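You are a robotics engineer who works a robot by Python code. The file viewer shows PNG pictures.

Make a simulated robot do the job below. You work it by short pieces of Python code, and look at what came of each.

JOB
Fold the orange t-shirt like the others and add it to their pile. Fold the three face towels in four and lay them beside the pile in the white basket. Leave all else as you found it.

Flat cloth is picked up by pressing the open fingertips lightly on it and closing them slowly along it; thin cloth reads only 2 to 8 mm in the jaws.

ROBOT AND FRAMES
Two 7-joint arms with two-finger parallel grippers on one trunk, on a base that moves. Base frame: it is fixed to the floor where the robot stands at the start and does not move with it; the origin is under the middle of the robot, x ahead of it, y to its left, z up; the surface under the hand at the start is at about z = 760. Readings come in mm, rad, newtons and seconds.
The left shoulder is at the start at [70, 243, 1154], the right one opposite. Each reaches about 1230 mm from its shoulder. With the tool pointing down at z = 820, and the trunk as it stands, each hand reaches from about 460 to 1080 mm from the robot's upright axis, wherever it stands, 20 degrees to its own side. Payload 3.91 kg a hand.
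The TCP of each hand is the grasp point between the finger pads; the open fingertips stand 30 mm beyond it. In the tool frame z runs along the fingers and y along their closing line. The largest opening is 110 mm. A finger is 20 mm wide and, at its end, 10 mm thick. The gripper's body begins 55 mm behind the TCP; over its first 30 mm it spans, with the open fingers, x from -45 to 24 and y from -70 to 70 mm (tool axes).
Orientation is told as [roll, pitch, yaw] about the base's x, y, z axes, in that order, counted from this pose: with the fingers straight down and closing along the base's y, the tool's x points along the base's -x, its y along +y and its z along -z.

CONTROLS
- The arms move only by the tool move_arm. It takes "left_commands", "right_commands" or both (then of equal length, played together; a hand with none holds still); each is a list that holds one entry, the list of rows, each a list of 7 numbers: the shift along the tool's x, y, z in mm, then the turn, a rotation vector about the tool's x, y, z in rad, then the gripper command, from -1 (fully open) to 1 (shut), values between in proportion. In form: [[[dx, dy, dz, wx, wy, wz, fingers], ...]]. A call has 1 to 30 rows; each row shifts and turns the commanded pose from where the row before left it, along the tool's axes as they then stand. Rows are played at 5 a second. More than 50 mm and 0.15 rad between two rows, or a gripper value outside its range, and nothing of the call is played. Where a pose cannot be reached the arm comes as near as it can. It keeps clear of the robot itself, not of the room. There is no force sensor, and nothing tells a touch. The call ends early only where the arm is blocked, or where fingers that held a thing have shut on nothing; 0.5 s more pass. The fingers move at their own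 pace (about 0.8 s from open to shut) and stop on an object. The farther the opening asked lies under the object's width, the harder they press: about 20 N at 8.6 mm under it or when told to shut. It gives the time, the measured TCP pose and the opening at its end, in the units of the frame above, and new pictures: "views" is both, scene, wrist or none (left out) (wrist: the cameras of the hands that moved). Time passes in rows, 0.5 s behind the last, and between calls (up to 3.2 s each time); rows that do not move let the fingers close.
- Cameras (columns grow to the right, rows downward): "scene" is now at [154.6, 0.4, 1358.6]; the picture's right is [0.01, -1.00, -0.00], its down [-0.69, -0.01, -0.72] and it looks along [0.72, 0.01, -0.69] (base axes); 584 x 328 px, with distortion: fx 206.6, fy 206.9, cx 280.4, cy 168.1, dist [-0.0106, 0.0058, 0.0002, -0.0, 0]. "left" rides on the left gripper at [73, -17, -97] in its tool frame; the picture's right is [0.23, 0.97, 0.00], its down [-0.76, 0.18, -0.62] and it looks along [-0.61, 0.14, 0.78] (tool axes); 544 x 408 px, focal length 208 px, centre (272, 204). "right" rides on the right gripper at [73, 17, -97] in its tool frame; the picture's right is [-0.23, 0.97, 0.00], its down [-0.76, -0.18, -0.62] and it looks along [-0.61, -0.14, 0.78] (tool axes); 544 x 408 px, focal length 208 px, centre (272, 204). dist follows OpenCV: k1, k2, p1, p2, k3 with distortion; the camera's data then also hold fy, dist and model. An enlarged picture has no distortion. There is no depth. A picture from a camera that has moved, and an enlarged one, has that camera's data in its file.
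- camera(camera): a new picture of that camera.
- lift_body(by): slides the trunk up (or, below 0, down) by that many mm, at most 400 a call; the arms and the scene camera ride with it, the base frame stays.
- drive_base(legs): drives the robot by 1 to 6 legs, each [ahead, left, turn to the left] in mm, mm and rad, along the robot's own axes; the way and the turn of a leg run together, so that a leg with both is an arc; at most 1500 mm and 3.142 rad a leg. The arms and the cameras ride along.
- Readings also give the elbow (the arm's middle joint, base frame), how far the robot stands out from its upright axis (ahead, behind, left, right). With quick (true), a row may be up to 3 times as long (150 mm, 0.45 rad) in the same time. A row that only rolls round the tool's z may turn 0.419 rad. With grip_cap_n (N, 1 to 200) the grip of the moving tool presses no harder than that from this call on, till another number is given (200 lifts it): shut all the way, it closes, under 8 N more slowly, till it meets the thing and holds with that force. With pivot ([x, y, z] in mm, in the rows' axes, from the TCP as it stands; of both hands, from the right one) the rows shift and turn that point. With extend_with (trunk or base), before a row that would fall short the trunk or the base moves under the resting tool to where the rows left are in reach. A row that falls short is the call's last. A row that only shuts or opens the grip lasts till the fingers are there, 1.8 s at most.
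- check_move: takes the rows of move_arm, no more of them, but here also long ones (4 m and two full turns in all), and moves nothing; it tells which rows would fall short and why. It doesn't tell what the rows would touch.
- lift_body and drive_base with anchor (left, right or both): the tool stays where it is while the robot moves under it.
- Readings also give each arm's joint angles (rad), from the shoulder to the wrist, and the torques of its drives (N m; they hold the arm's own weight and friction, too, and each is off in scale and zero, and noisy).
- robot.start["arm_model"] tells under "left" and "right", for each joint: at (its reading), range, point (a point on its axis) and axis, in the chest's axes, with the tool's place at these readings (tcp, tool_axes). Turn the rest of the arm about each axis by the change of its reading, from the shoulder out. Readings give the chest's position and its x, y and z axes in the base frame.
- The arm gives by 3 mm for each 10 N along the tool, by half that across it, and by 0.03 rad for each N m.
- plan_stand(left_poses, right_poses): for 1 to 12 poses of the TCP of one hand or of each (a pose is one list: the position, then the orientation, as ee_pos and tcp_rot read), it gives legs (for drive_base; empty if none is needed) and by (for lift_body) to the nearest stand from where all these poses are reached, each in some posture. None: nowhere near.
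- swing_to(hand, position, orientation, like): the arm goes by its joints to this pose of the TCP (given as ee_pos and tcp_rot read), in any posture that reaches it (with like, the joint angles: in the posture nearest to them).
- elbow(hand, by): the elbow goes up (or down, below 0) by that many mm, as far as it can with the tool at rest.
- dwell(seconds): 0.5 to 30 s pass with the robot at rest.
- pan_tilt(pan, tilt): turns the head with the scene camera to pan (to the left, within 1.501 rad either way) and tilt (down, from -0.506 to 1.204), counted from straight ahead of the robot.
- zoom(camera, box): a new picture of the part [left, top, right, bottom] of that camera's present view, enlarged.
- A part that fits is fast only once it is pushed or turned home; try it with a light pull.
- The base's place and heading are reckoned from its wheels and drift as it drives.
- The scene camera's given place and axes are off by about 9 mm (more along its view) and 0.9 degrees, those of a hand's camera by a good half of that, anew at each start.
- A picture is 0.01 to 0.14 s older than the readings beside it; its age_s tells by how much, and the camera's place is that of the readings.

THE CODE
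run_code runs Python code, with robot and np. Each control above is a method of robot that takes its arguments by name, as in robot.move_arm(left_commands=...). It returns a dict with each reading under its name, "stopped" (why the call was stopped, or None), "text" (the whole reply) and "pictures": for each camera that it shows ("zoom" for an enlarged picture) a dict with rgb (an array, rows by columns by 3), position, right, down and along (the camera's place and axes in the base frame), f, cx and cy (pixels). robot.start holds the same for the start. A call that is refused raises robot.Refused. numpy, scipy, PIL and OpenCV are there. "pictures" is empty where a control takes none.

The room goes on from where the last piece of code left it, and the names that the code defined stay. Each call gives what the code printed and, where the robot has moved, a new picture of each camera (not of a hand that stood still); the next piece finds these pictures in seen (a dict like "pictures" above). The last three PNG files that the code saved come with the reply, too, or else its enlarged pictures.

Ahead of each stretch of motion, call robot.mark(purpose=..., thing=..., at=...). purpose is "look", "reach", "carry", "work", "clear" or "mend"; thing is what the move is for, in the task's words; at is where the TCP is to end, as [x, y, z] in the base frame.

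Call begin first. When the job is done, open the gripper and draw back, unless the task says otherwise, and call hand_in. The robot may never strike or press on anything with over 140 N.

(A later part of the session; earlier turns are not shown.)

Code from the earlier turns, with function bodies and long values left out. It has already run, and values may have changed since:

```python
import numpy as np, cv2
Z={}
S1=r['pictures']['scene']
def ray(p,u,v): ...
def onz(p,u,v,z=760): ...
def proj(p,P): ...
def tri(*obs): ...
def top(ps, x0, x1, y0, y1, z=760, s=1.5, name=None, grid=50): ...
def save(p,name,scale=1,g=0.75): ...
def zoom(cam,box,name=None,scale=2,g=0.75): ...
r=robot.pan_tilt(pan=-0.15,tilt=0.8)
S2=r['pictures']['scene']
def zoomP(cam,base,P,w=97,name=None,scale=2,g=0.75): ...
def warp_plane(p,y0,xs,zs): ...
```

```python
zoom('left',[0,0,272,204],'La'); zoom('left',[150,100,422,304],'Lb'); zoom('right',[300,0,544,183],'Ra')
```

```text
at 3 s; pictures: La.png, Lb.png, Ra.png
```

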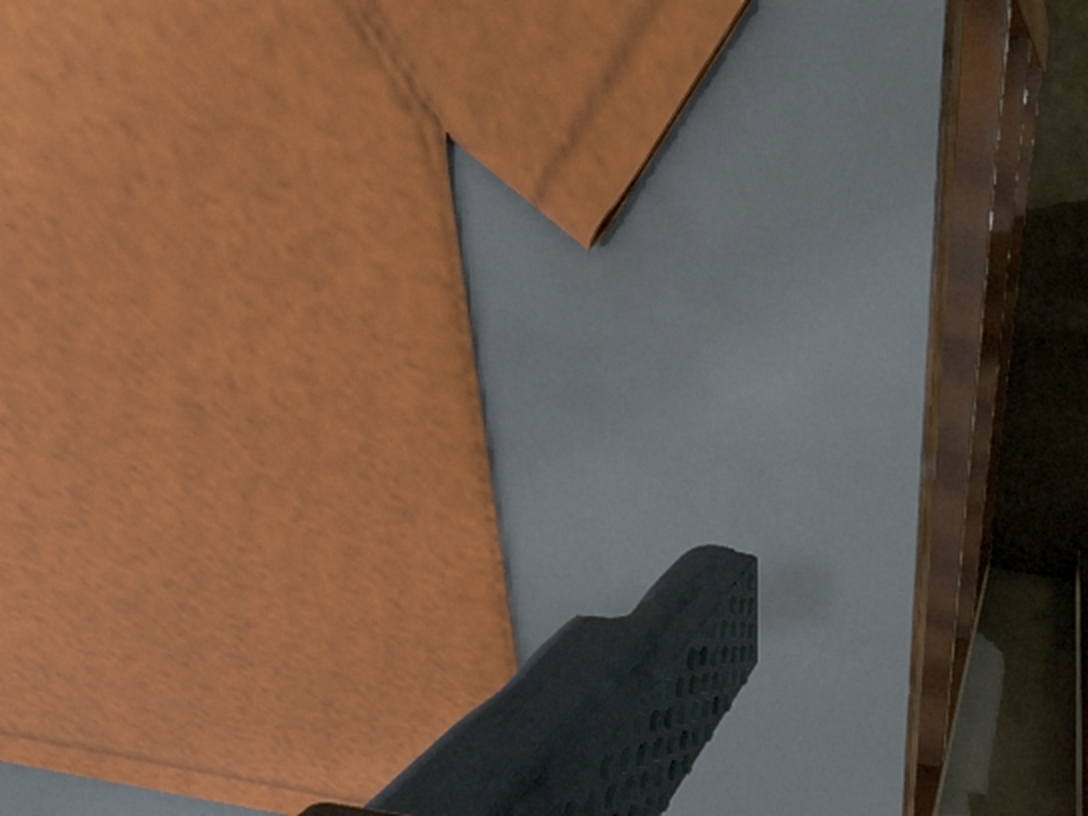

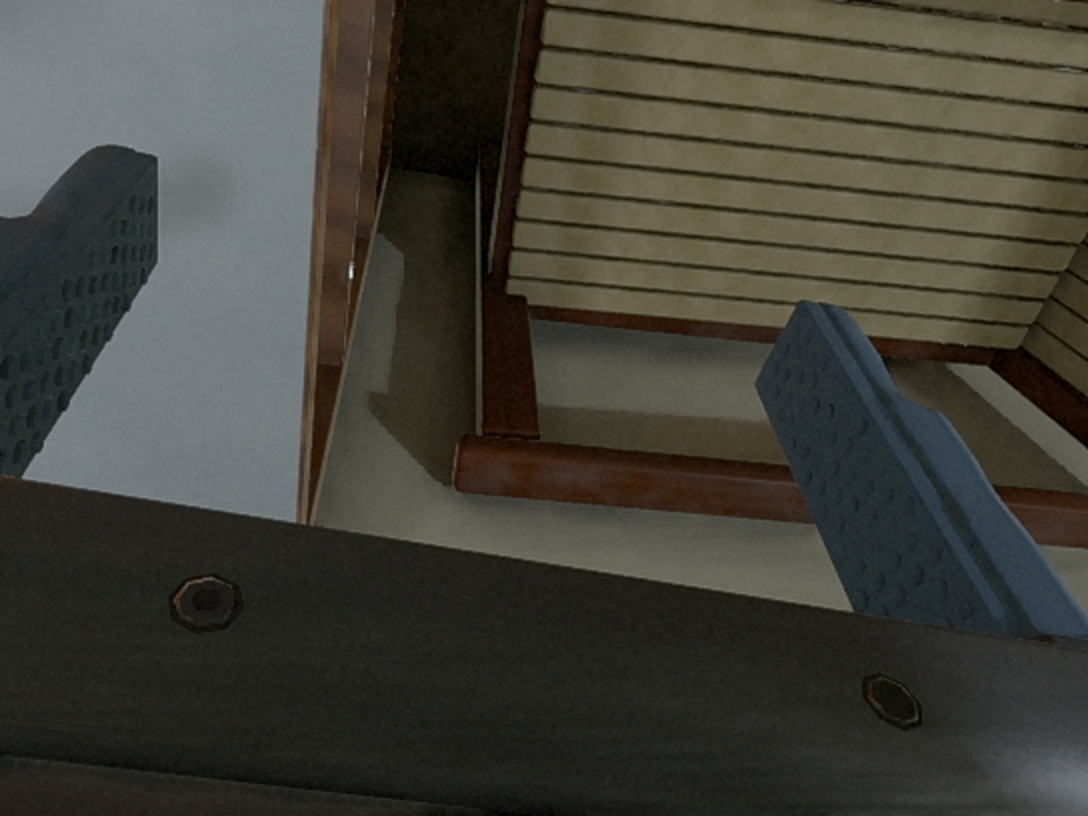

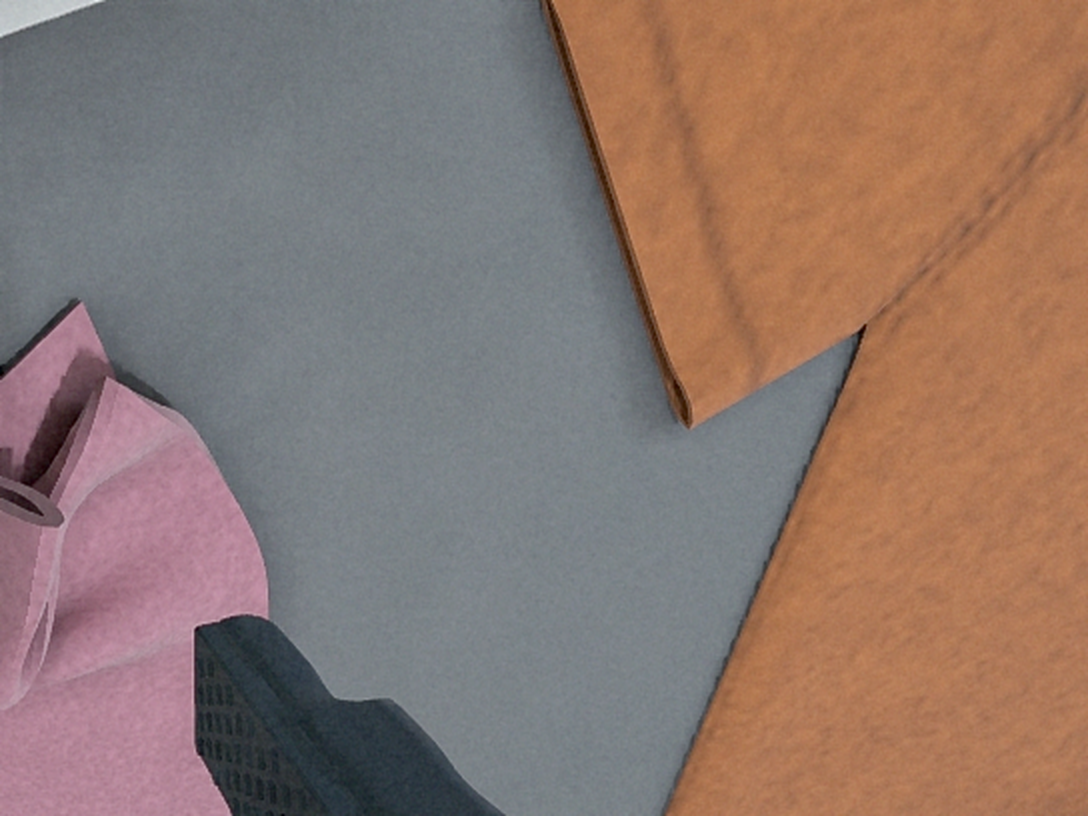

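```python
from scipy.spatial.transform import Rotation as Rot
from scipy.optimize import least_squares
R00=np.diag([-1.,1,-1])
def Rm(rpy): return Rot.from_euler('xyz',rpy).as_matrix()@R00
def rpy_of(R): return Rot.from_matrix(R@R00.T).as_euler('xyz')
ST=r
def pose(h,st=None):
    st=st or ST; return np.array(st[h+'_ee_pos'],float),Rm(st[h+'_tcp_rot'])
def corr(p,e):
    M=np.stack([p['right'],p['down'],p['along']],1)
    U,_,Vt=np.linalg.svd(M); M=U@Vt
    M2=M@Rot.from_rotvec(e[3:]).as_matrix()
    q=dict(p); q['position']=np.array(p['position'])+M@e[:3]; q['right'],q['down'],q['along']=M2.T
    return q
def tp(h,v): P,R=pose(h); return P+R@np.array(v,float)
# (camera, picture, u, v, point or name, sigma px)
OBS=[]
def ob(c,n,u,v,P,s=2): OBS.append((c,Z[n],u/s,v/s,P))
ob('left','Lb',157,156,tp('left',[10,-55,30]));ob('left','Lb',157,262,tp('left',[-10,-55,30]));ob('left','Lb',803,301,tp('left',[10,55,30]));ob('left','Lb',755,386,tp('left',[-10,55,30]))
ob('right','pR',839,391,tp('right',[10,55,30]));ob('right','pR',839,509,tp('right',[-10,55,30]));ob('right','pR',132,535,tp('right',[10,-55,30]));ob('right','pR',185,628,tp('right',[-10,-55,30]))
ob('scene','fL2',447,569,tp('left',[10,55,30]));ob('scene','fL2',465,533,tp('left',[-10,55,30]));ob('scene','fL2',835,531,tp('left',[10,-55,30]))
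ob('scene','fR2',739,471,tp('right',[10,-55,30]));ob('scene','fR2',712,438,tp('right',[-10,-55,30]));ob('scene','fR2',418,503,tp('right',[10,55,30]))
ob('scene','fR1',781,377,tp('right',[10,-55,30]));ob('scene','fR1',745,355,tp('right',[-10,-55,30]));ob('scene','fR1',512,528,tp('right',[10,55,30]))
ob('left','La',447,133,'apL');ob('scene','sh2',283,372,'apL');ob('left','La',590,247,'slL');ob('scene','sh2',214,356,'slL')
ob('right','Ra',864,325,'apR');ob('scene','sh2',859,322,'apR');ob('right','Ra',690,428,'slR');ob('scene','sh2',918,297,'slR')
ob('right','pR',885,682,'pA');ob('scene','fR2',50,526,'pA');ob('scene','p1',122,371,'pA')
ONTAB={'apL':3,'slL':4,'apR':3,'slR':4,'pA':4}
CAMS=['scene','left','right']
def bundle(tz=(760,6),verbose=True):
    names=sorted({o[4] for o in OBS if isinstance(o[4],str)})
    x0=np.zeros(19+3*len(names)); x0[18]=tz[0]
    for i,n in enumerate(names):
        o=[o for o in OBS if isinstance(o[4],str) and o[4]==n][0]; x0[19+3*i:22+3*i]=onz(o[1],o[2],o[3],765)
    def res(x,pr=False):
        out=[]
        for c,p,u,v,P in OBS:
            e=x[6*CAMS.index(c):][:6]; nm=P if isinstance(P,str) else 'tip'
            if isinstance(P,str): P=x[19+3*names.index(P):][:3]
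            uv,zc=proj(corr(p,e),P); d=(uv[0]-[u,v])*zc[0]/p['f']
            out+=list(d/(1.0 if c=='scene' else 0.7))
            if pr: print(c,nm,d.round(1))
        for i,c in enumerate(CAMS):
            k=1 if c=='scene' else .55
            out+=list(x[6*i:6*i+3]/(6*k))+list(x[6*i+3:6*i+6]/(0.01*k))
        out.append((x[18]-tz[0])/tz[1])
        for n,h in ONTAB.items():
            if n in names: out.append((x[19+3*names.index(n)+2]-x[18]-h)/1.5)
        return np.array(out)
    s=least_squares(res,x0,x_scale=np.array(([1]*3+[.002]*3)*3+[1]*(1+3*len(names))))
    if verbose:
        res(s.x,True); print('tz',s.x[18], np.sqrt(np.diag(np.linalg.inv(s.jac.T@s.jac)))[18])
        for i,n in enumerate(names): print(n,s.x[19+3*i:22+3*i].round(1))
    return {c:s.x[6*i:6*i+6] for i,c in enumerate(CAMS)}
E=bundle(); print({k:v.round(4) for k,v in E.items()})
```

```text
left tip [-0.1 -0.2]
left tip [0.1 0.7]
left tip [ 0.  -0.6]
left tip [-0.1  0.1]
right tip [-0.3 -0.7]
right tip [-0.1 -0.2]
right tip [0. 0.]
right tip [0.7 0.9]
scene tip [ 0.2 -0.1]
scene tip [ 0.3 -1. ]
scene tip [-1.6  0.5]
scene tip [ 0.2 -0. ]
scene tip [-0.7 -0.4]
scene tip [1.2 0.5]
scene tip [0.3 0.2]
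scene tip [-1.1  0.2]
scene tip [1.2 0.1]
left apL [-0.5  0.2]
scene apL [-1.   0.3]
left slL [ 0.6 -0.2]
scene slL [ 1.2 -0.3]
right apR [0.5 0.4]
scene apR [0.9 0.4]
right slR [-0.4 -0.3]
scene slR [-0.8 -0.3]
right pA [-0. -0.]
scene pA [-0.  -0.1]
scene pA [-0.   0.2]
tz 759.0133706171523 1.1951979234571355
apL [786.1 121.5 760.6]
apR [ 772.3 -213.7  760.5]
pA [ 928.  -354.   763.1]
slL [802.4 157.9 764.5]
slR [ 785.  -250.6  764.3]
{'scene': array([ 2.8042e+00, -6.5740e-01, -7.1358e+00, -2.7000e-03,  3.4000e-03,
        1.1500e-02]), 'left': array([ 9.2200e-02,  1.8673e+00,  7.2350e-01, -3.0000e-04,  7.0000e-04,
       -4.4000e-03]), 'right': array([ 7.6897e+00,  2.3131e+00,  4.6797e+00, -1.3000e-03,  6.1000e-03,
       -4.1000e-03])}
at 3 s; pictures: none, as the robot has not moved
```

```python
def C(n,c='scene'): return corr(Z[n] if isinstance(n,str) else n,E[c])
def at(n,u,v,z=762,c='scene',s=2): return onz(C(n,c),u/s,v/s,z).round(1)
sh=dict(hemL=(311,104),hemR=(786,71),apL=(283,372),apR=(859,322),slL1=(214,356),slL2=(93,488),slR1=(918,297),slR2=(1049,402),shL=(316,570),shR=(872,517),nkL=(470,608),nkR=(723,583),ctL=(488,621),ctR=(710,600))
SH={k:at('sh2',*v,763) for k,v in sh.items()}
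for k,v in SH.items(): print(k,v)
for i,(a,b) in enumerate([((247,87),(200,242)),((410,78),(385,98)),((408,422),(630,562)),((760,398),(935,265))]):
    print('pile',tri((C('pile0'),a[0]/1.6,a[1]/1.6),(C('pile1'),b[0]/2,b[1]/2)))
zoom('scene',[335,135,515,300],'bk2'); zoom('scene',[360,150,457,215],'pile2'); zoom('scene',[385,205,505,290],'bl2')
top([C(S2),C('bk2'),C('sh2')],100,1250,-800,320,z=762,s=1.0,name='t0')
```

```text
hemL [1048.1  107.7  763. ]
hemR [1032.5 -222.5  763. ]
apL [783.9 120.  763. ]
apR [ 770.3 -212.1  763. ]
slL1 [803.8 159.4 763. ]
slL2 [711.8 216.8 763. ]
slR1 [ 785.8 -251.8  763. ]
slR2 [ 689.1 -300.6  763. ]
shL [636.9  99.9 763. ]
shR [ 624.5 -183.8  763. ]
nkL [600.5  24.9 763. ]
nkR [ 595.2 -100.4  763. ]
ctL [591.2  16.7 763. ]
ctR [585.9 -92.3 763. ]
pile (array([ 640.45385927, -459.51242282,  806.62463311]), [0.7, 0.7])
pile (array([ 643.18889938, -552.92698777,  810.6968018 ]), [0.4, 0.4])
pile (array([ 433.07110668, -440.82795552,  809.1853841 ]), [1.4, 1.4])
pile (array([ 446.03714145, -613.99117122,  805.63913332]), [0.5, 0.5])
at 3 s; pictures: pile2.png, bl2.png, t0.png
```

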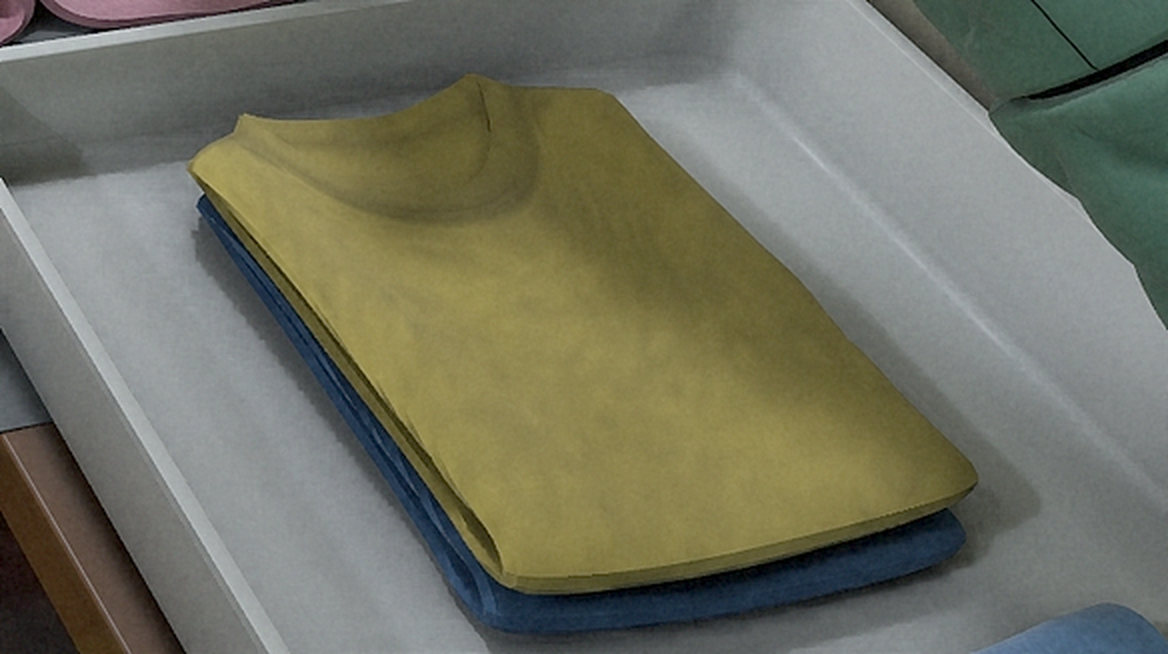

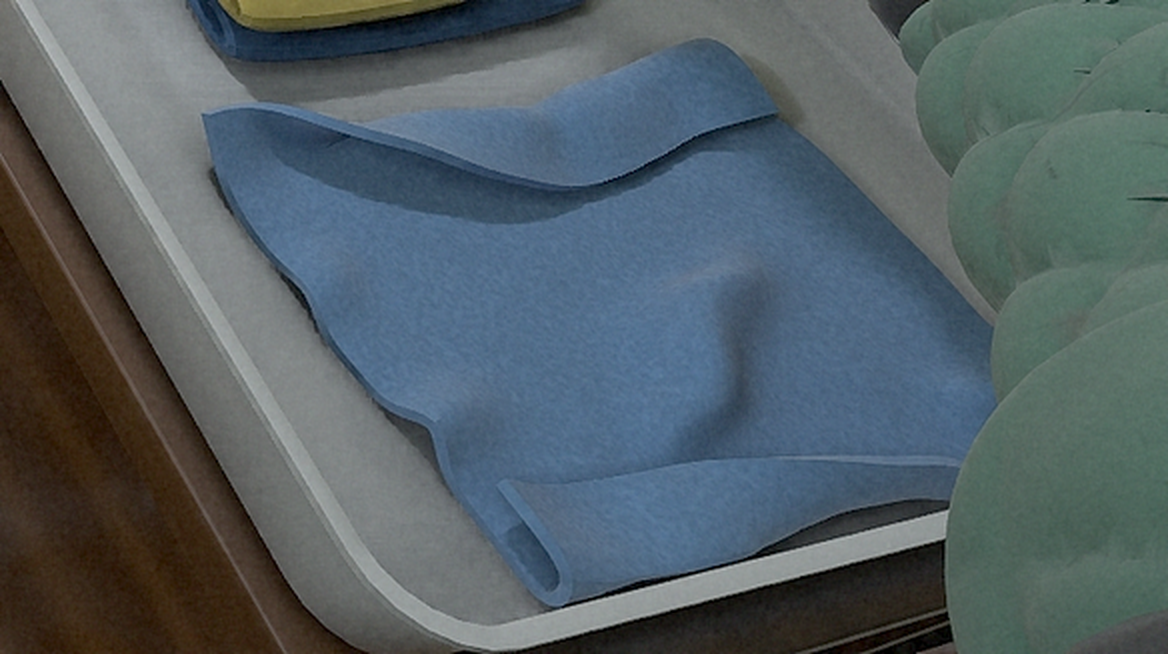

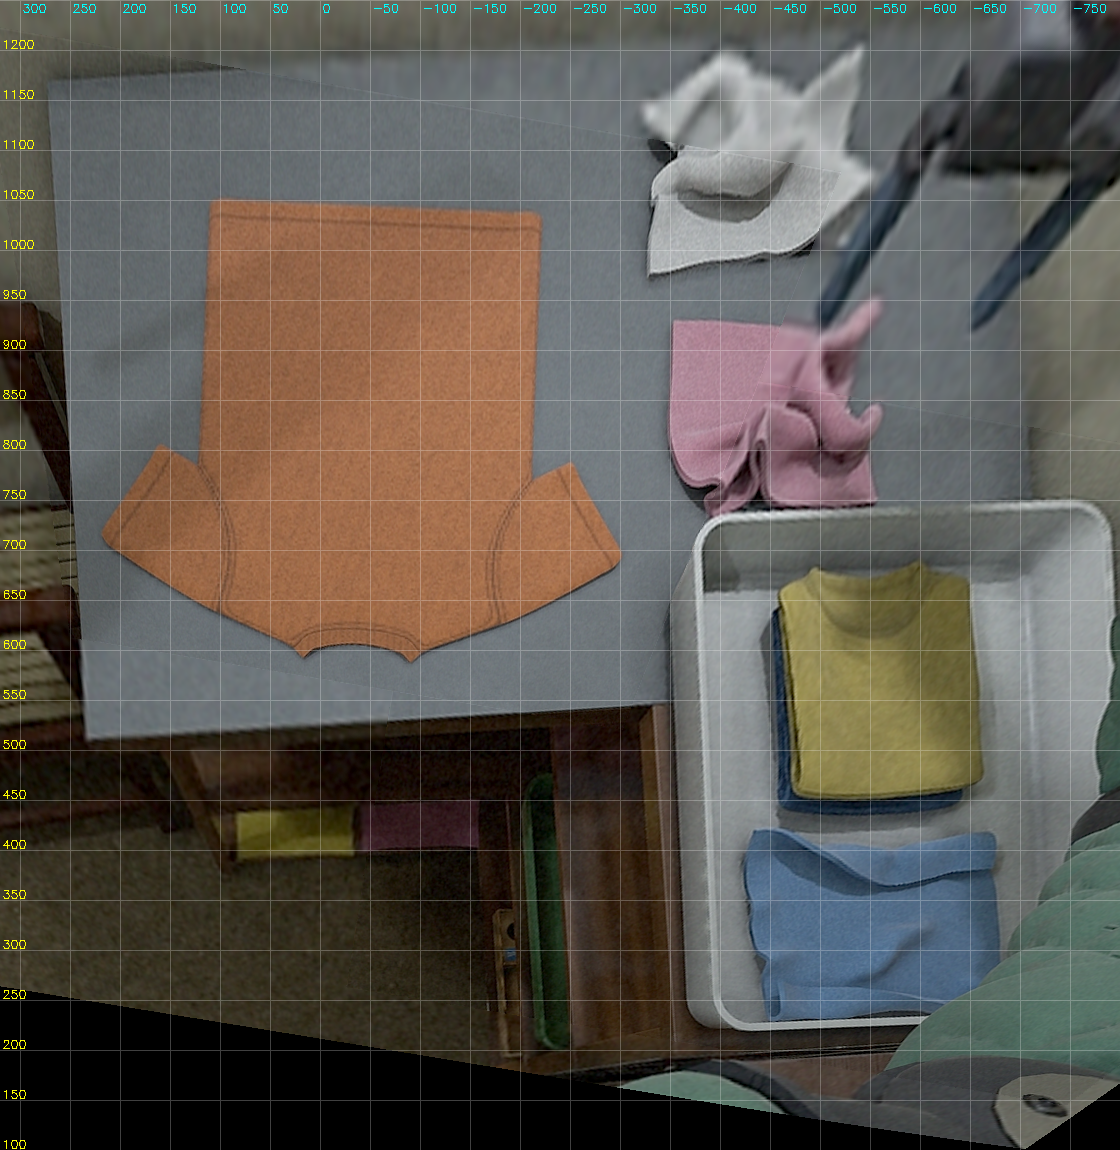

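```python
AM=robot.start['arm_model']
def fk_chest(h,q):
    m=AM[h]; Rr=np.eye(3); t=np.zeros(3); pts=[]
    for i in range(7):
        p=np.array(m['point'][i]); a=np.array(m['axis'][i]); a=a/np.linalg.norm(a)
        pts.append(Rr@p+t)
        Ri=Rot.from_rotvec(a*(q[i]-m['at'][i])).as_matrix()
        t=t+Rr@(p-Ri@p); Rr=Rr@Ri
    return Rr@np.array(m['tcp'])+t, Rr@np.array(m['tool_axes']).T, np.array(pts)
def chest(st=None):
    st=st or ST; return np.array(st['chest position']),np.array(st['chest axes']).T
def fk(h,q,ch=None):
    c,A=ch or chest(); P,R,pts=fk_chest(h,q); return c+A@P,A@R,pts@A.T+c
def ik(h,P,R,q0,ch=None,ez=None):
    rg=np.array(AM[h]['range']); q0=np.clip(q0,rg[:,0]+.02,rg[:,1]-.02)
    def f(q):
        p,r_,pts=fk(h,q,ch); o=list(p-P)+list(300*Rot.from_matrix(r_@R.T).as_rotvec())+list(1.0*(q-q0))
        if ez is not None: o.append(0.05*(pts[3][2]-ez))
        return o
    s=least_squares(f,q0,bounds=(rg[:,0],rg[:,1])); p,r_,pts=fk(h,s.x,ch)
    return s.x,np.linalg.norm(s.fun[:6]),pts[3]
for h in('left','right'): print(fk(h,ST[h+'_joint angles'])[0],ST[h+'_ee_pos'])
def Rz(a): return Rot.from_euler('z',a).as_matrix()
c0,A0=chest()
B=(55,150,-0.45)
chB=(np.array([B[0],B[1],0])+Rz(B[2])@(c0-[-5.8,0,0]),Rz(B[2])@A0)
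T={'left':[([1020,-205,790],[0,0,0]),([1025,-85,800],[-.5,0,0]),([1030,95,790],[0,0,0]),([1030,-25,800],[.5,0,0]),([630,35,790],[0,0,0]),([1020,20,800],[0,0,0]),([640,-470,840],[0,0,0]),([450,-470,840],[0,0,0])],
 'right':[([720,-280,790],[0,0,0]),([735,10,800],[-.5,0,0]),([745,195,790],[0,0,0]),([735,-95,800],[.5,0,0]),([625,-115,790],[0,0,0]),([1015,-130,800],[0,0,0]),([640,-600,840],[0,0,0]),([985,-340,790],[0,0,0]),([420,-430,795],[0,0,0]),([320,-520,800],[0,0,-.8]),([260,-520,800],[0,0,-.8])]}
for h in T:
    q=np.array(ST[h+'_joint angles'])
    for P,o in T[h]:
        q,e,el=ik(h,np.array(P,float),Rm(o),q,chB,ez=1080); print(h,P,o,round(e,1),el.round(),q.round(2))
# chair back & left furniture
s2=C(S2)
def onx(p,u,v,x): o,d=ray(p,u,v); return (o+d*(x-o[0])/d[0]).round()
print('chair near rail',onz(s2,115,275,0).round(),[onx(s2,0,195,x) for x in (600,700)],'far rail',onx(s2,30,142,1130),'side table',onz(s2,55,312,0).round())
```

```text
[811.87923369 304.50577481 955.80440405] [820.6, 303.0, 947.2]
[ 751.82392159 -457.57403496  929.9931031 ] [760.3, -457.9, 922.1]
left [1020, -205, 790] [0, 0, 0] 0.0 [ 749.  204. 1078.] [ 1.44  0.27 -1.68  0.87  1.57 -1.37  1.06]
left [1025, -85, 800] [-0.5, 0, 0] 0.0 [ 759.  415. 1079.] [ 1.41  0.66 -1.67  1.27  1.8  -0.92  0.94]
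left [1030, 95, 790] [0, 0, 0] 0.0 [ 742.  492. 1081.] [ 1.39  0.81 -1.62  1.36  1.48 -1.37  1.02]
left [1030, -25, 800] [0.5, 0, 0] 0.0 [ 764.  292. 1080.] [ 1.43  0.43 -1.71  1.04  1.32 -1.78  1.07]
left [630, 35, 790] [0, 0, 0] 0.0 [ 735.  514. 1080.] [ 1.39  0.85 -1.76  2.22  1.28 -1.39  1.86]
left [1020, 20, 800] [0, 0, 0] 0.0 [ 756.  436. 1080.] [ 1.4   0.7  -1.61  1.32  1.48 -1.4   1.08]
left [640, -470, 840] [0, 0, 0] 0.0 [ 668.   27. 1080.] [ 1.43 -0.09 -1.62  1.15  1.46 -1.48  1.7 ]
left [450, -470, 840] [0, 0, 0] 0.0 [ 640.  -10. 1080.] [ 1.44 -0.18 -1.66  1.4   1.45 -1.48  2.04]
right [720, -280, 790] [0, 0, 0] 0.0 [ 310. -551. 1077.] [ 1.41  0.61 -1.68  1.69  1.41 -1.39  0.66]
right [735, 10, 800] [-0.5, 0, 0] 0.0 [ 504. -328. 1080.] [ 1.45  0.05 -1.79  1.63  1.23 -1.81  1.15]
right [745, 195, 790] [0, 0, 0] 0.0 [ 534. -248. 1079.] [ 1.44 -0.1  -1.77  1.52  1.45 -1.38  1.2 ]
right [735, -95, 800] [0.5, 0, 0] 0.0 [ 368. -508. 1079.] [ 1.43  0.47 -1.74  1.69  1.82 -1.02  0.64]
right [625, -115, 790] [0, 0, 0] 0.0 [ 352. -522. 1080.] [ 1.43  0.51 -1.76  1.98  1.35 -1.38  1.05]
right [1015, -130, 800] [0, 0, 0] 0.0 [ 536. -243. 1079.] [ 1.44 -0.11 -1.71  0.64  1.6  -1.39  0.31]
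right [640, -600, 840] [0, 0, 0] 0.0 [ 143. -624. 1081.] [ 1.35  0.94 -1.47  1.52  1.44 -1.48  0.12]
right [985, -340, 790] [0, 0, 0] 0.0 [ 494. -349. 1078.] [ 1.44  0.1  -1.72  0.63  1.63 -1.37  0.09]
right [420, -430, 795] [0, 0, 0] 0.0 [ -26. -637. 1081.] [ 1.2   1.25 -1.52  2.18  1.3  -1.4   0.51]
right [320, -520, 800] [0, 0, -0.8] 0.0 [-163. -608. 1088.] [ 0.38  1.46 -0.68  2.19  1.31 -1.39  1.05]
right [260, -520, 800] [0, 0, -0.8] 0.1 [-221. -586. 1112.] [ 2.22  1.66 -2.57  2.26  1.3  -1.34  1.01]
chair near rail [699. 927.   0.] [array([600., 685., 905.]), array([700., 840., 805.])] far rail [1130. 1079.  717.] side table [ 552. 1179.    0.]
at 3 s; pictures: none, as the robot has not moved
```

```python
from scipy.spatial.transform import Slerp
from scipy.interpolate import CubicSpline, PchipInterpolator
CMD={}; GR={'left':110.,'right':110.}
def g_of(w): return float(np.clip(1-2*w/110.,-1,1))
def sync(*hs):
    for h in hs or ('left','right'): CMD[h]=pose(h)
def show(r=None):
    r=r or ST
    print('t',r['t'],'stopped',r['stopped'])
    for h in('left','right'):
        e=np.array(r[h+'_ee_pos'])-CMD[h][0] if h in CMD else 0
        print(' ',h,r[h+'_ee_pos'],r[h+'_tcp_rot'],'open',r[h+'_opening'],'err',np.round(e,1),'elbow',r[h+'_elbow'],'q',np.round(r[h+'_joint angles'],2).tolist())
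robot.mark(purpose='reach',thing='orange t-shirt',at=[930,70,947])
th=-0.45; d=np.array([55+5.8,165.]); a,b=np.sin(th)/th,(1-np.cos(th))/th
v=np.linalg.solve([[a,-b],[b,a]],d); print(v)
ST=robot.drive_base(legs=[[float(v[0]),float(v[1]),th]]); sync(); print(ST['text'])
S3=ST['pictures']['scene']
zoomP('scene',S3,[820,-45,760],175,'sh3')
top([C(S3),C('sh3')],100,1250,-800,320,z=762,s=1.0,name='t0')
```

```text
[ 22.64552047 175.8861822 ]
t: 11.3
left_ee_pos: [932.7, 88.0, 947.2]
left_tcp_rot: [0.002, 0.002, -0.443]
left_opening: 110.0
left_joint angles: [1.349, 0.869, -1.279, 1.7, 1.436, -1.703, 0.799]
left_joint torques: [43.37, -1.2, 24.75, 7.33, -0.08, 0.08, 0.04]
left_elbow: [729.0, 550.0, 1082.0]
right_ee_pos: [551.7, -574.1, 921.9]
right_tcp_rot: [-0.002, 0.002, -0.443]
right_opening: 110.0
right_joint angles: [0.749, 0.888, -0.475, 1.777, 1.129, -2.014, 0.51]
right_joint torques: [34.18, 22.85, 14.31, 7.2, -0.25, 0.38, -0.6]
right_elbow: [85.0, -567.0, 918.0]
trunk travel left (down, up): [-599.0, 341.0]
robot x, y, heading: [61.5, 163.6, -0.44]
stands out: [880.0, 270.0, 720.0, 750.0]
chest position: [71.0, 160.6, 1153.7]
chest axes: [[0.9036, -0.4284, -0.0094], [0.4284, 0.9036, 0.0005], [0.0083, -0.0045, 1.0]]
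head pan, tilt: [-0.152, 0.799]
at 11 s; pictures: scene, right, left, sh3.png, t0.png
```

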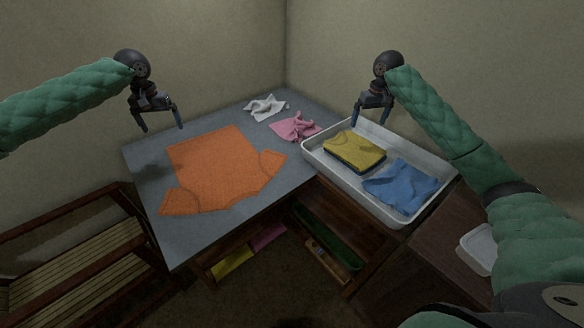

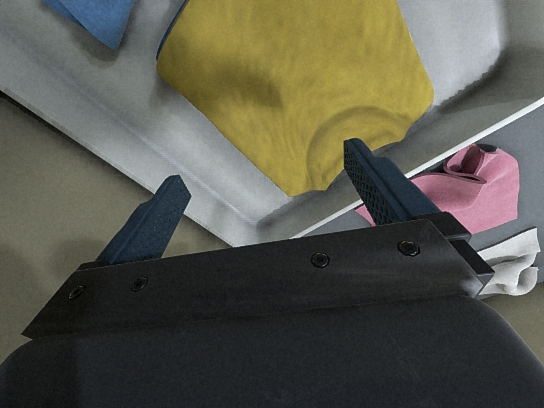

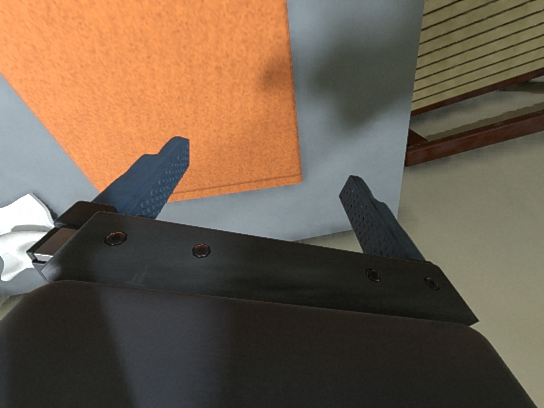

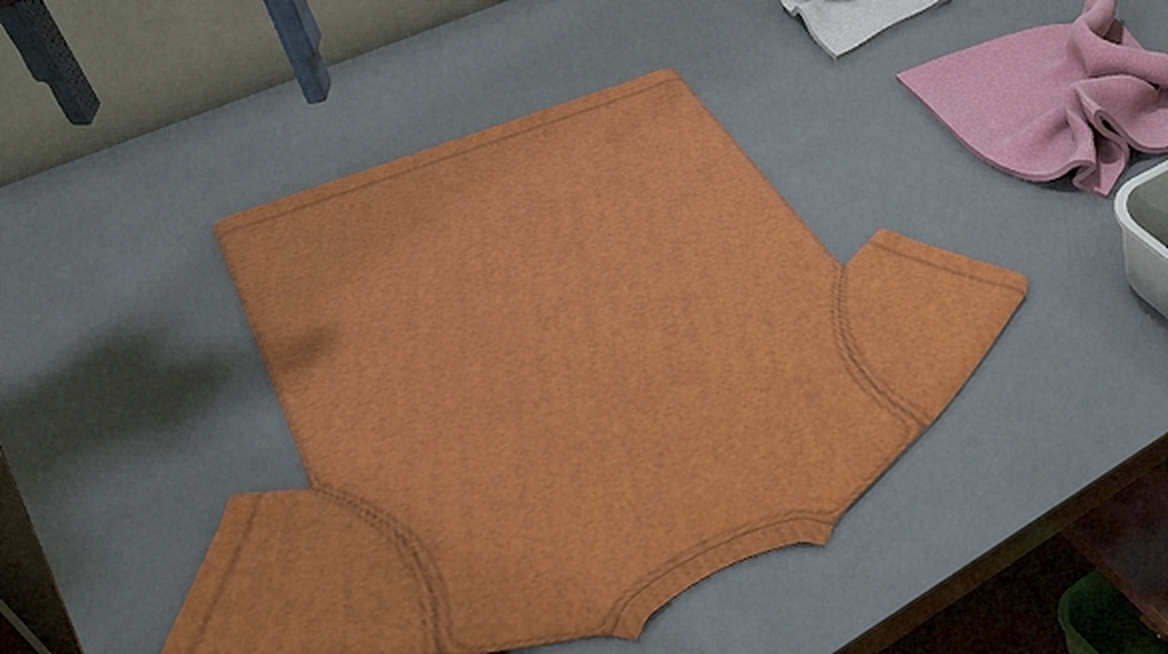

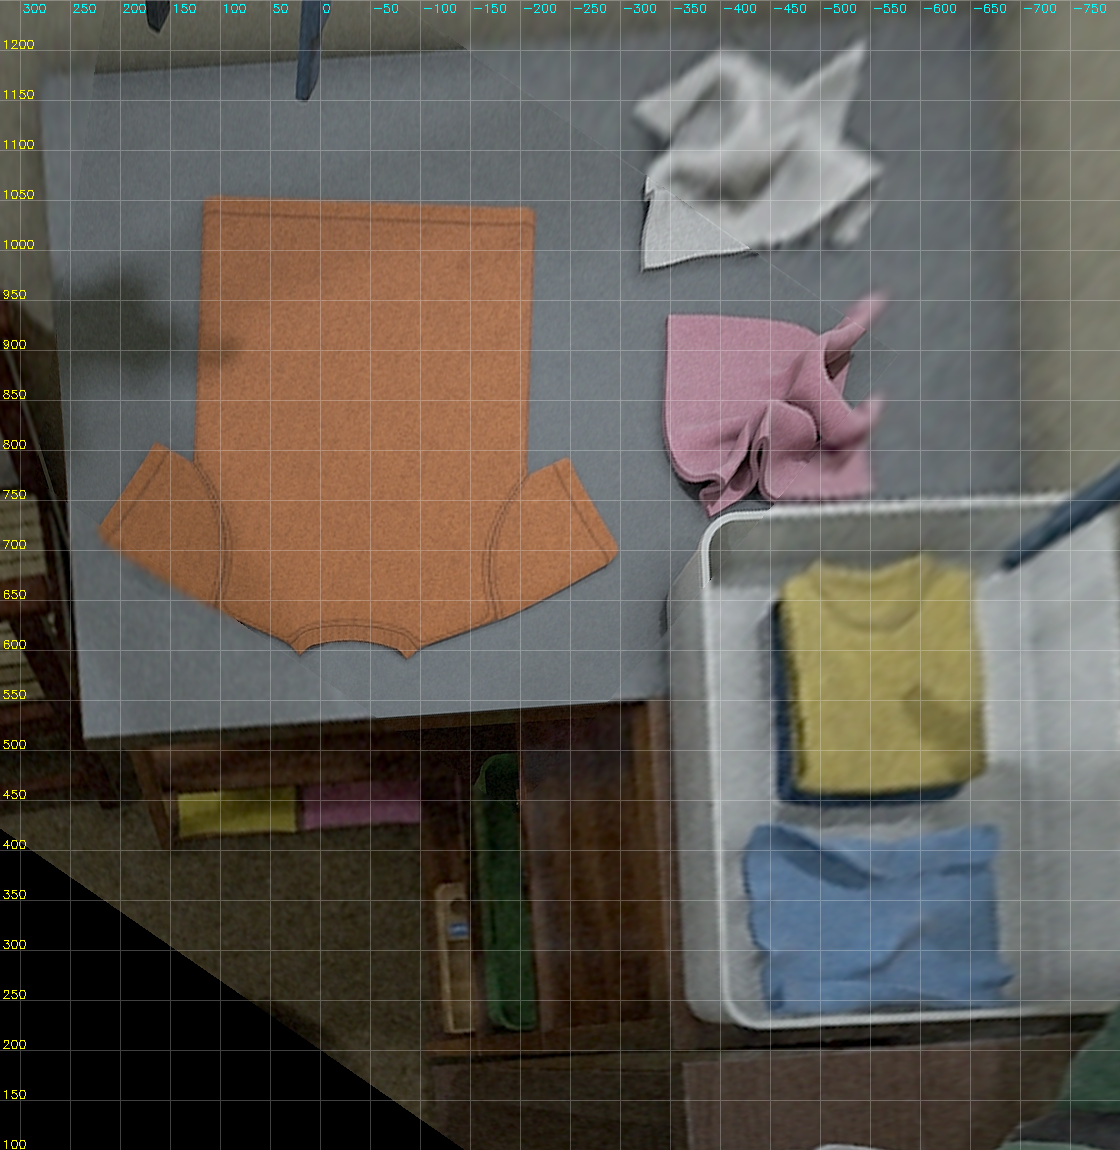

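```python
R3=seen['right'];L3=seen['left']
zoom('scene',[400,170,584,300],'box3')
zoomP('scene',S3,[450,-520,780],170,'bk3')
save(R3,'R3',2); Z['R3']=R3
zoomP('scene',S3,[720,170,760],97); Z['slL3']=zoomP('scene',S3,[720,170,760],97)
Z['w3']=zoomP('scene',S3,[1080,-430,760],80); Z['p3']=zoomP('scene',S3,[850,-450,760],80); Z['bl3']=zoomP('scene',S3,[330,-540,770],97); Z['pile3']=zoomP('scene',S3,[550,-540,790],80)
Z['Lh3']=zoom('left',[180,100,380,250])
print([onz(C(S3),459,240,z).round() for z in (700,750,800,850)])
```

```text
[array([  96., -564.,  700.]), array([ 103., -515.,  750.]), array([ 110., -466.,  800.]), array([ 117., -416.,  850.])]
at 11 s; pictures: box3.png, bk3.png, R3.png
```

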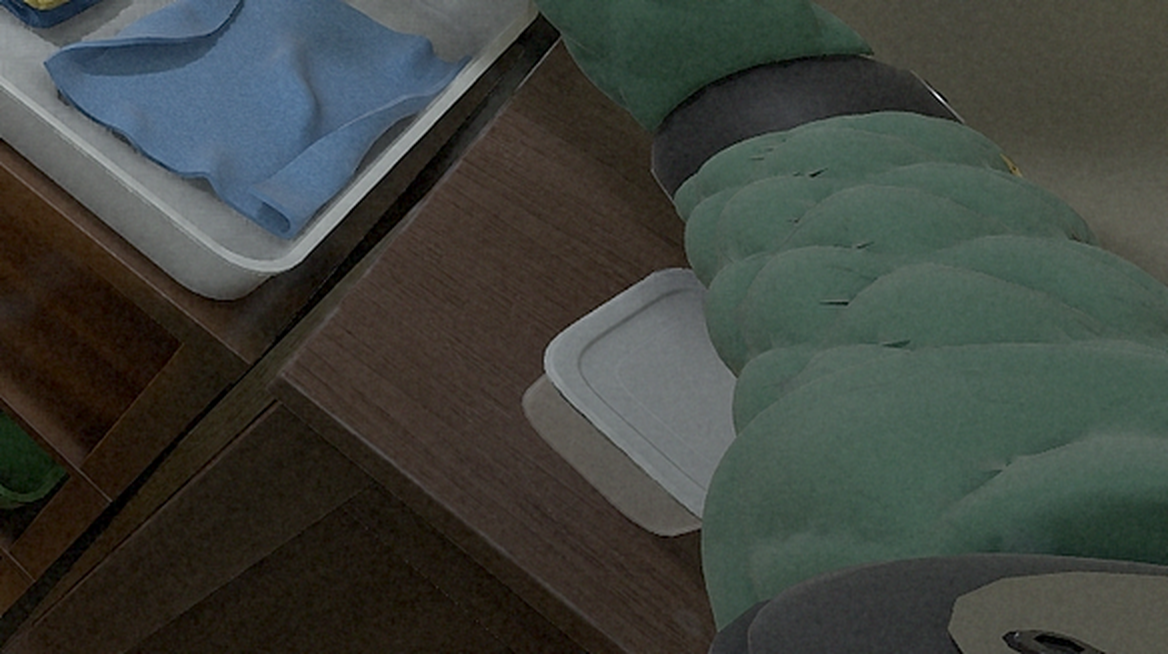

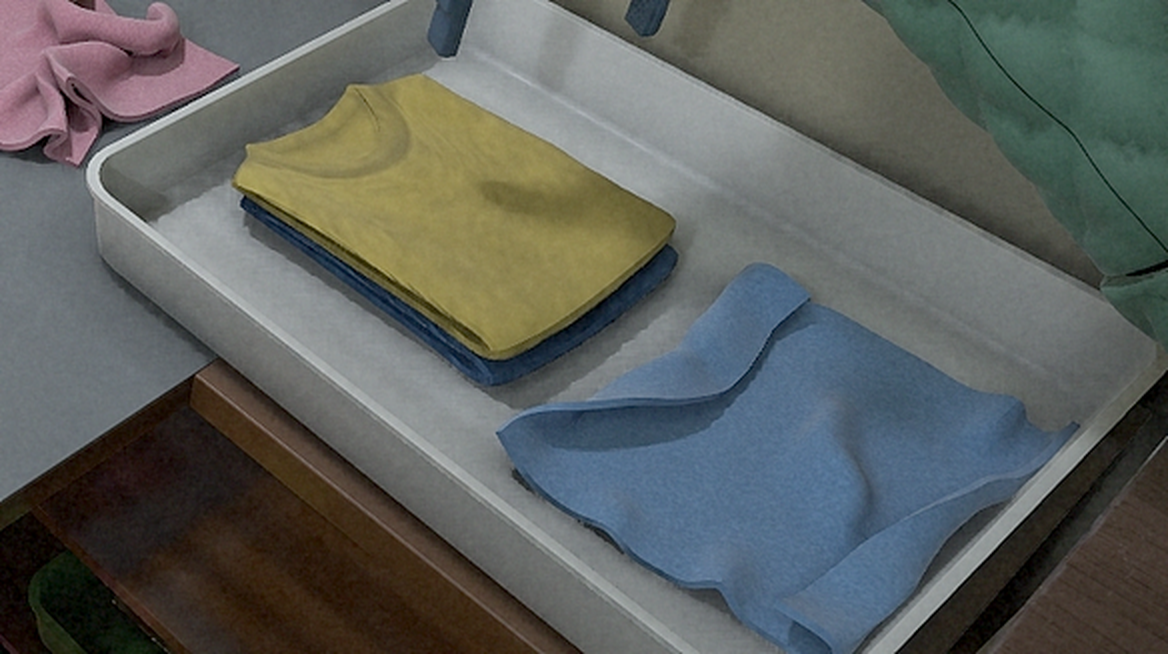

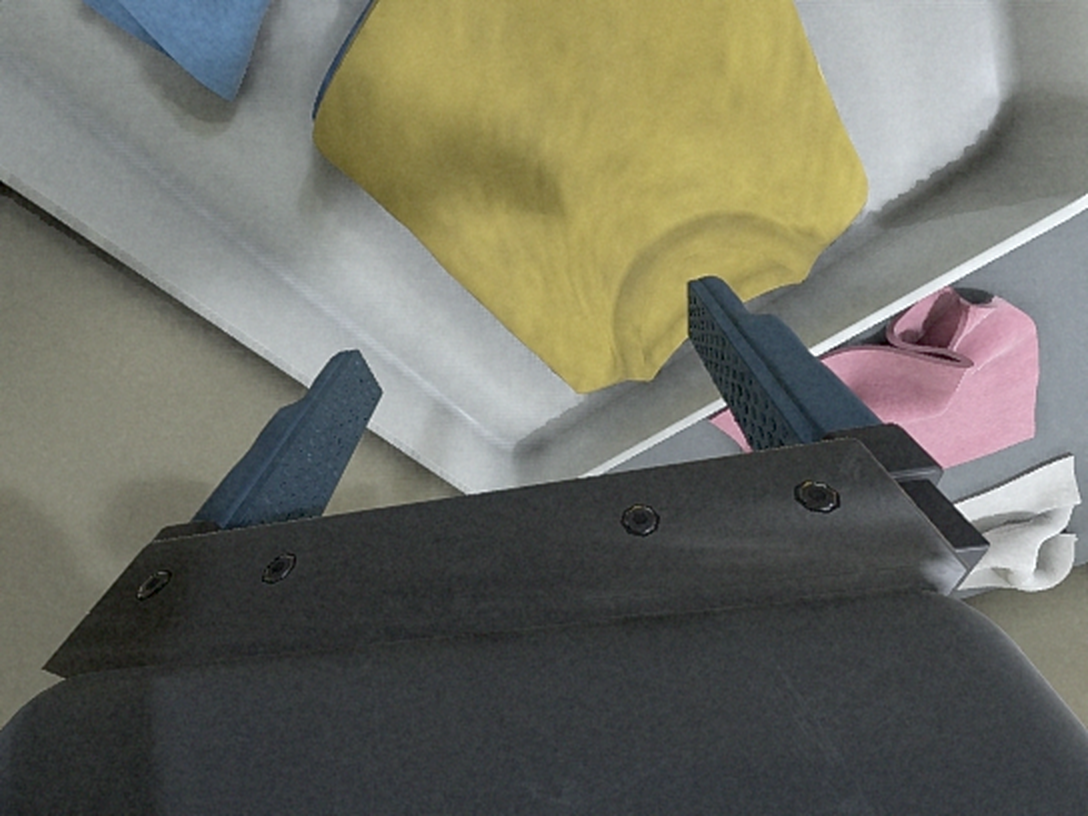

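```python
def T2(*o):
    return tri(*[(C(n,c),u/2,v/2) for n,c,u,v in o])
print('collar L',T2(('bk3','scene',247,145),('R3','right',806,280)))
print('collar R',T2(('bk3','scene',351,85),('R3','right',652,379)))
print('far R',T2(('bk3','scene',422,74),('R3','right',581,393)))
print('near R',T2(('bk3','scene',676,221),('R3','right',314,138)))
print('far L',T2(('bk3','scene',233,183),('R3','right',867,196)))
print('pinkA',T2(('sh3','scene',897,76),('R3','right',1034,435)))
print('whiteA',T2(('sh3','scene',836,56),('R3','right',1073,456)))
print('near L',at('bk3',495,352,795))
# rim height: rim line seen from both
for z in (800,810,820,830,840):
    print(z,[at('bk3',u,v,z)[:2] for u,v in [(150,128),(350,20)]],[at('R3',u,v,z,'right')[:2] for u,v in [(1060,212),(620,457)]])
sh=dict(hemL=(214,225),hemR=(674,68),apL=(311,486),apR=(843,265),slL1=(230,495),slR1=(883,229),slR2=(1028,284),shR=(928,428),nkL=(615,636),nkR=(834,526),ctL=(638,639),ctR=(825,545))
SH3={k:at('sh3',*v,763) for k,v in sh.items()}
for k,v in SH3.items(): print(k,v,(v-SH[k]).round(1))
Z['L3']=L3
print(at('L3',602,364,763,'left'), T2(('sh3','scene',214,225),('L3','left',602,364)))
```

```text
collar L (array([ 658.62872837, -465.25745108,  793.27249776]), [0.2, 0.2])
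collar R (array([ 664.62768399, -564.04967192,  793.97143901]), [0.1, 0.1])
far R (array([ 641.43141969, -604.39201116,  799.97706643]), [0.1, 0.1])
near R (array([ 455.46546932, -616.82478699,  800.09722997]), [0.1, 0.1])
far L (array([ 632.9864184 , -429.84439953,  796.12118769]), [0.6, 0.6])
pinkA (array([ 933.04840245, -348.99549486,  761.13621879]), [0.1, 0.1])
whiteA (array([ 981.27040215, -324.48819903,  762.15324524]), [0.5, 0.5])
near L [ 448.1 -451.5  795. ]
800 [array([ 700.6, -419.9]), array([ 712.9, -610.9])] [array([ 695.2, -360. ]), array([ 706.9, -615.3])]
810 [array([ 691.4, -410.9]), array([ 703.5, -598.4])] [array([ 686.2, -367.6]), array([ 697.4, -611.1])]
820 [array([ 682.2, -401.8]), array([ 694.1, -586. ])] [array([ 677.3, -375.2]), array([ 687.9, -606.9])]
830 [array([ 673.1, -392.7]), array([ 684.8, -573.5])] [array([ 668.3, -382.8]), array([ 678.4, -602.7])]
840 [array([ 663.9, -383.7]), array([ 675.4, -561. ])] [array([ 659.3, -390.4]), array([ 668.9, -598.6])]
hemL [1047.4  115.1  763. ] [-0.7  7.4  0. ]
hemR [1035.8 -215.4  763. ] [3.3 7.1 0. ]
apL [787.3 126.5 763. ] [3.4 6.5 0. ]
apR [ 774.1 -207.7  763. ] [3.8 4.4 0. ]
slL1 [806.5 165.  763. ] [2.7 5.6 0. ]
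slR1 [ 789.2 -247.3  763. ] [3.4 4.5 0. ]
slR2 [ 691.7 -294.7  763. ] [2.6 5.9 0. ]
shR [ 627.4 -177.   763. ] [2.9 6.8 0. ]
nkL [602.   28.3 763. ] [1.5 3.4 0. ]
nkR [598.1 -97.4 763. ] [2.9 3.  0. ]
ctL [593.7  19.5 763. ] [2.5 2.8 0. ]
ctR [590.  -87.1 763. ] [4.1 5.2 0. ]
[1047.6  112.3  763. ] (array([1047.77697076,  113.7427617 ,  762.76356909]), [1.4, 1.4])
at 11 s; pictures: none, as the robot has not moved
```

```python
TZ=759.5
def mkR(yaw,tiltvec=(0,0,0)): return Rot.from_rotvec(tiltvec).as_matrix()@Rz(yaw)@R00
def tcp_from_tip(tip,R): return np.array(tip,float)-30*R[:,2]
def tip_of(h,cmd=True):
    P,R=CMD[h] if cmd else pose(h); return P+30*R[:,2]
def rows_from(h,seq):
    P,R=CMD[h]; rows=[]
    for P2,R2,w in seq:
        rows.append([*map(float,R.T@(P2-P)),*map(float,Rot.from_matrix(R.T@R2).as_rotvec()),g_of(w)]); P,R=P2,R2
    return rows
def spline(h,wps,n,ease=True):
    # wps: (tip, R, opening); smooth path through them, n rows
    tips=[tip_of(h)]+[np.array(w[0],float) for w in wps]; Rs=[CMD[h][1]]+[w[1] for w in wps]; ws=[GR[h]]+[w[2] for w in wps]
    d=[max(np.linalg.norm(tips[i+1]-tips[i]),250*np.linalg.norm(Rot.from_matrix(Rs[i].T@Rs[i+1]).as_rotvec()),1e-2) for i in range(len(wps))]
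    s=np.r_[0,np.cumsum(d)]; s/=s[-1]
    f=PchipInterpolator(s,np.array(tips)); sl=Slerp(s,Rot.from_matrix(np.array(Rs)))
    t=np.arange(1,n+1)/n
    if ease: t=0.5*t+0.5*(3*t*t-2*t**3)
    t=np.clip(t,0,1); out=[]
    for x in t:
        R=sl(x).as_matrix(); out.append((tcp_from_tip(f(x),R),R,float(np.interp(x,s,ws))))
    return out
def okseq(h,seq,step=48,turn=.145):
    rows=np.array(rows_from(h,seq)); return np.linalg.norm(rows[:,:3],axis=1).max()<=step and np.linalg.norm(rows[:,3:6],axis=1).max()<=turn
def play(seqs,views=None,check=True,quiet=False,**kw):
    global ST
    n=max(len(s) for s in seqs.values())
    seqs={h:list(s)+[s[-1]]*(n-len(s)) for h,s in seqs.items()}
    for i in range(0,n,30):
        part={h:s[i:i+30] for h,s in seqs.items()}
        a={h+'_commands':[rows_from(h,s)] for h,s in part.items()}
        if check:
            c=robot.check_move(**a)
            if 'every row is in reach' not in c['text']: print('CHECK',c['text']); raise RuntimeError('not in reach')
        if views and i+30>=n: a['views']=views
        ST=robot.move_arm(**a,**kw)
        for h,s in part.items(): CMD[h]=(s[-1][0],s[-1][1]); GR[h]=s[-1][2]
        if ST['stopped']:
            show(); print(ST['text']); sync(*part.keys()); raise RuntimeError('stopped')
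    if not quiet: show()
    return ST
def plan(step=48,n=None,ease=True,**w):
    if n is None:
        n=1
        while not all(okseq(h,spline(h,v,n,ease),step) for h,v in w.items()): n+=1
    return {h:spline(h,v,n,ease) for h,v in w.items()}
def go(step=48,n=None,views=None,ease=True,quiet=False,**w): return play(plan(step,n,ease,**w),views=views,quiet=quiet)
O=np.array([592,-33.8,0]); ang=np.radians(-2.15); U=Rz(ang)@[1,0,0]; V=Rz(ang)@[0,1,0]; UP=np.array([0,0,1.])
def sp(u,v,z): return O+U*u+V*v+UP*z
for k,p in SH3.items(): print(k,round((p-O)@U,1),round((p-O)@V,1))
robot.mark(purpose='reach',thing='orange t-shirt',at=[735,-255,790])
ST=robot.elbow(hand='right',by=150); show()
```

```text
hemL 449.5 165.9
hemR 450.3 -164.8
apL 189.1 167.5
apR 188.5 -166.9
slL1 206.9 206.7
slR1 205.1 -206.0
slR2 109.4 -257.0
shR 40.7 -141.8
nkL 7.7 62.4
nkR 8.5 -63.3
ctL -0.3 53.3
ctR 0.0 -53.3
t 13.2 stopped None
  left [932.7, 87.6, 947.2] [0.002, 0.002, -0.443] open 110.0 err [ 0.  -0.4  0. ] elbow [729.0, 550.0, 1082.0] q [1.35, 0.87, -1.28, 1.7, 1.44, -1.7, 0.8]
  right [551.8, -574.4, 921.6] [-0.002, 0.002, -0.445] open 110.0 err [ 0.1 -0.3 -0.3] elbow [48.0, -617.0, 1061.0] q [1.16, 1.11, -1.1, 1.78, 1.41, -1.7, 0.61]
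at 13 s; pictures: scene
```

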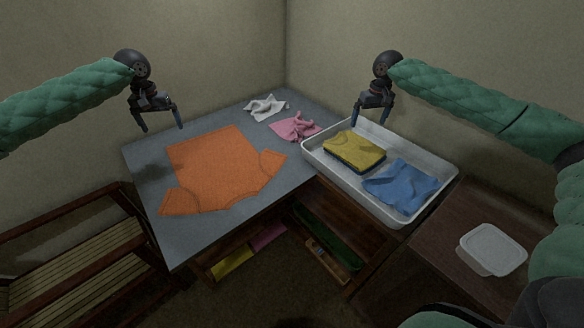

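```python
Rs=mkR(ang)
gl=sp(434,-144,0); gr=sp(148,-213,0)
robot.mark(purpose='reach',thing='orange t-shirt',at=list(gr+UP*790))
go(left=[(gl+[-15,40,TZ+75],mkR(ang-.06),36),(gl+UP*(TZ+22),Rs,30)],
   right=[([660,-390,885],mkR(-.25),70),(gr+[-8,-15,TZ+80],mkR(ang-.03),36),(gr+UP*(TZ+22),Rs,30)],views='both')
Z['La4']=zoom('left',[140,40,400,235],'La4'); Z['Ra4']=zoom('right',[140,40,400,235],'Ra4')
```

```text
t 17.1 stopped None
  left [1020.1, -192.7, 813.9] [0.002, -0.002, -0.04] open 31.1 err [-0.2  1.3  2.4] elbow [744.0, 237.0, 1036.0] q [1.33, 0.28, -1.35, 0.94, 1.29, -1.54, 1.04]
  right [731.2, -251.5, 813.6] [-0.002, 0.0, -0.042] open 28.8 err [-0.7  0.7  2.1] elbow [299.0, -511.0, 971.0] q [1.15, 0.58, -1.27, 1.73, 1.22, -1.68, 0.67]
at 17 s; pictures: scene, right, left, La4.png, Ra4.png
```

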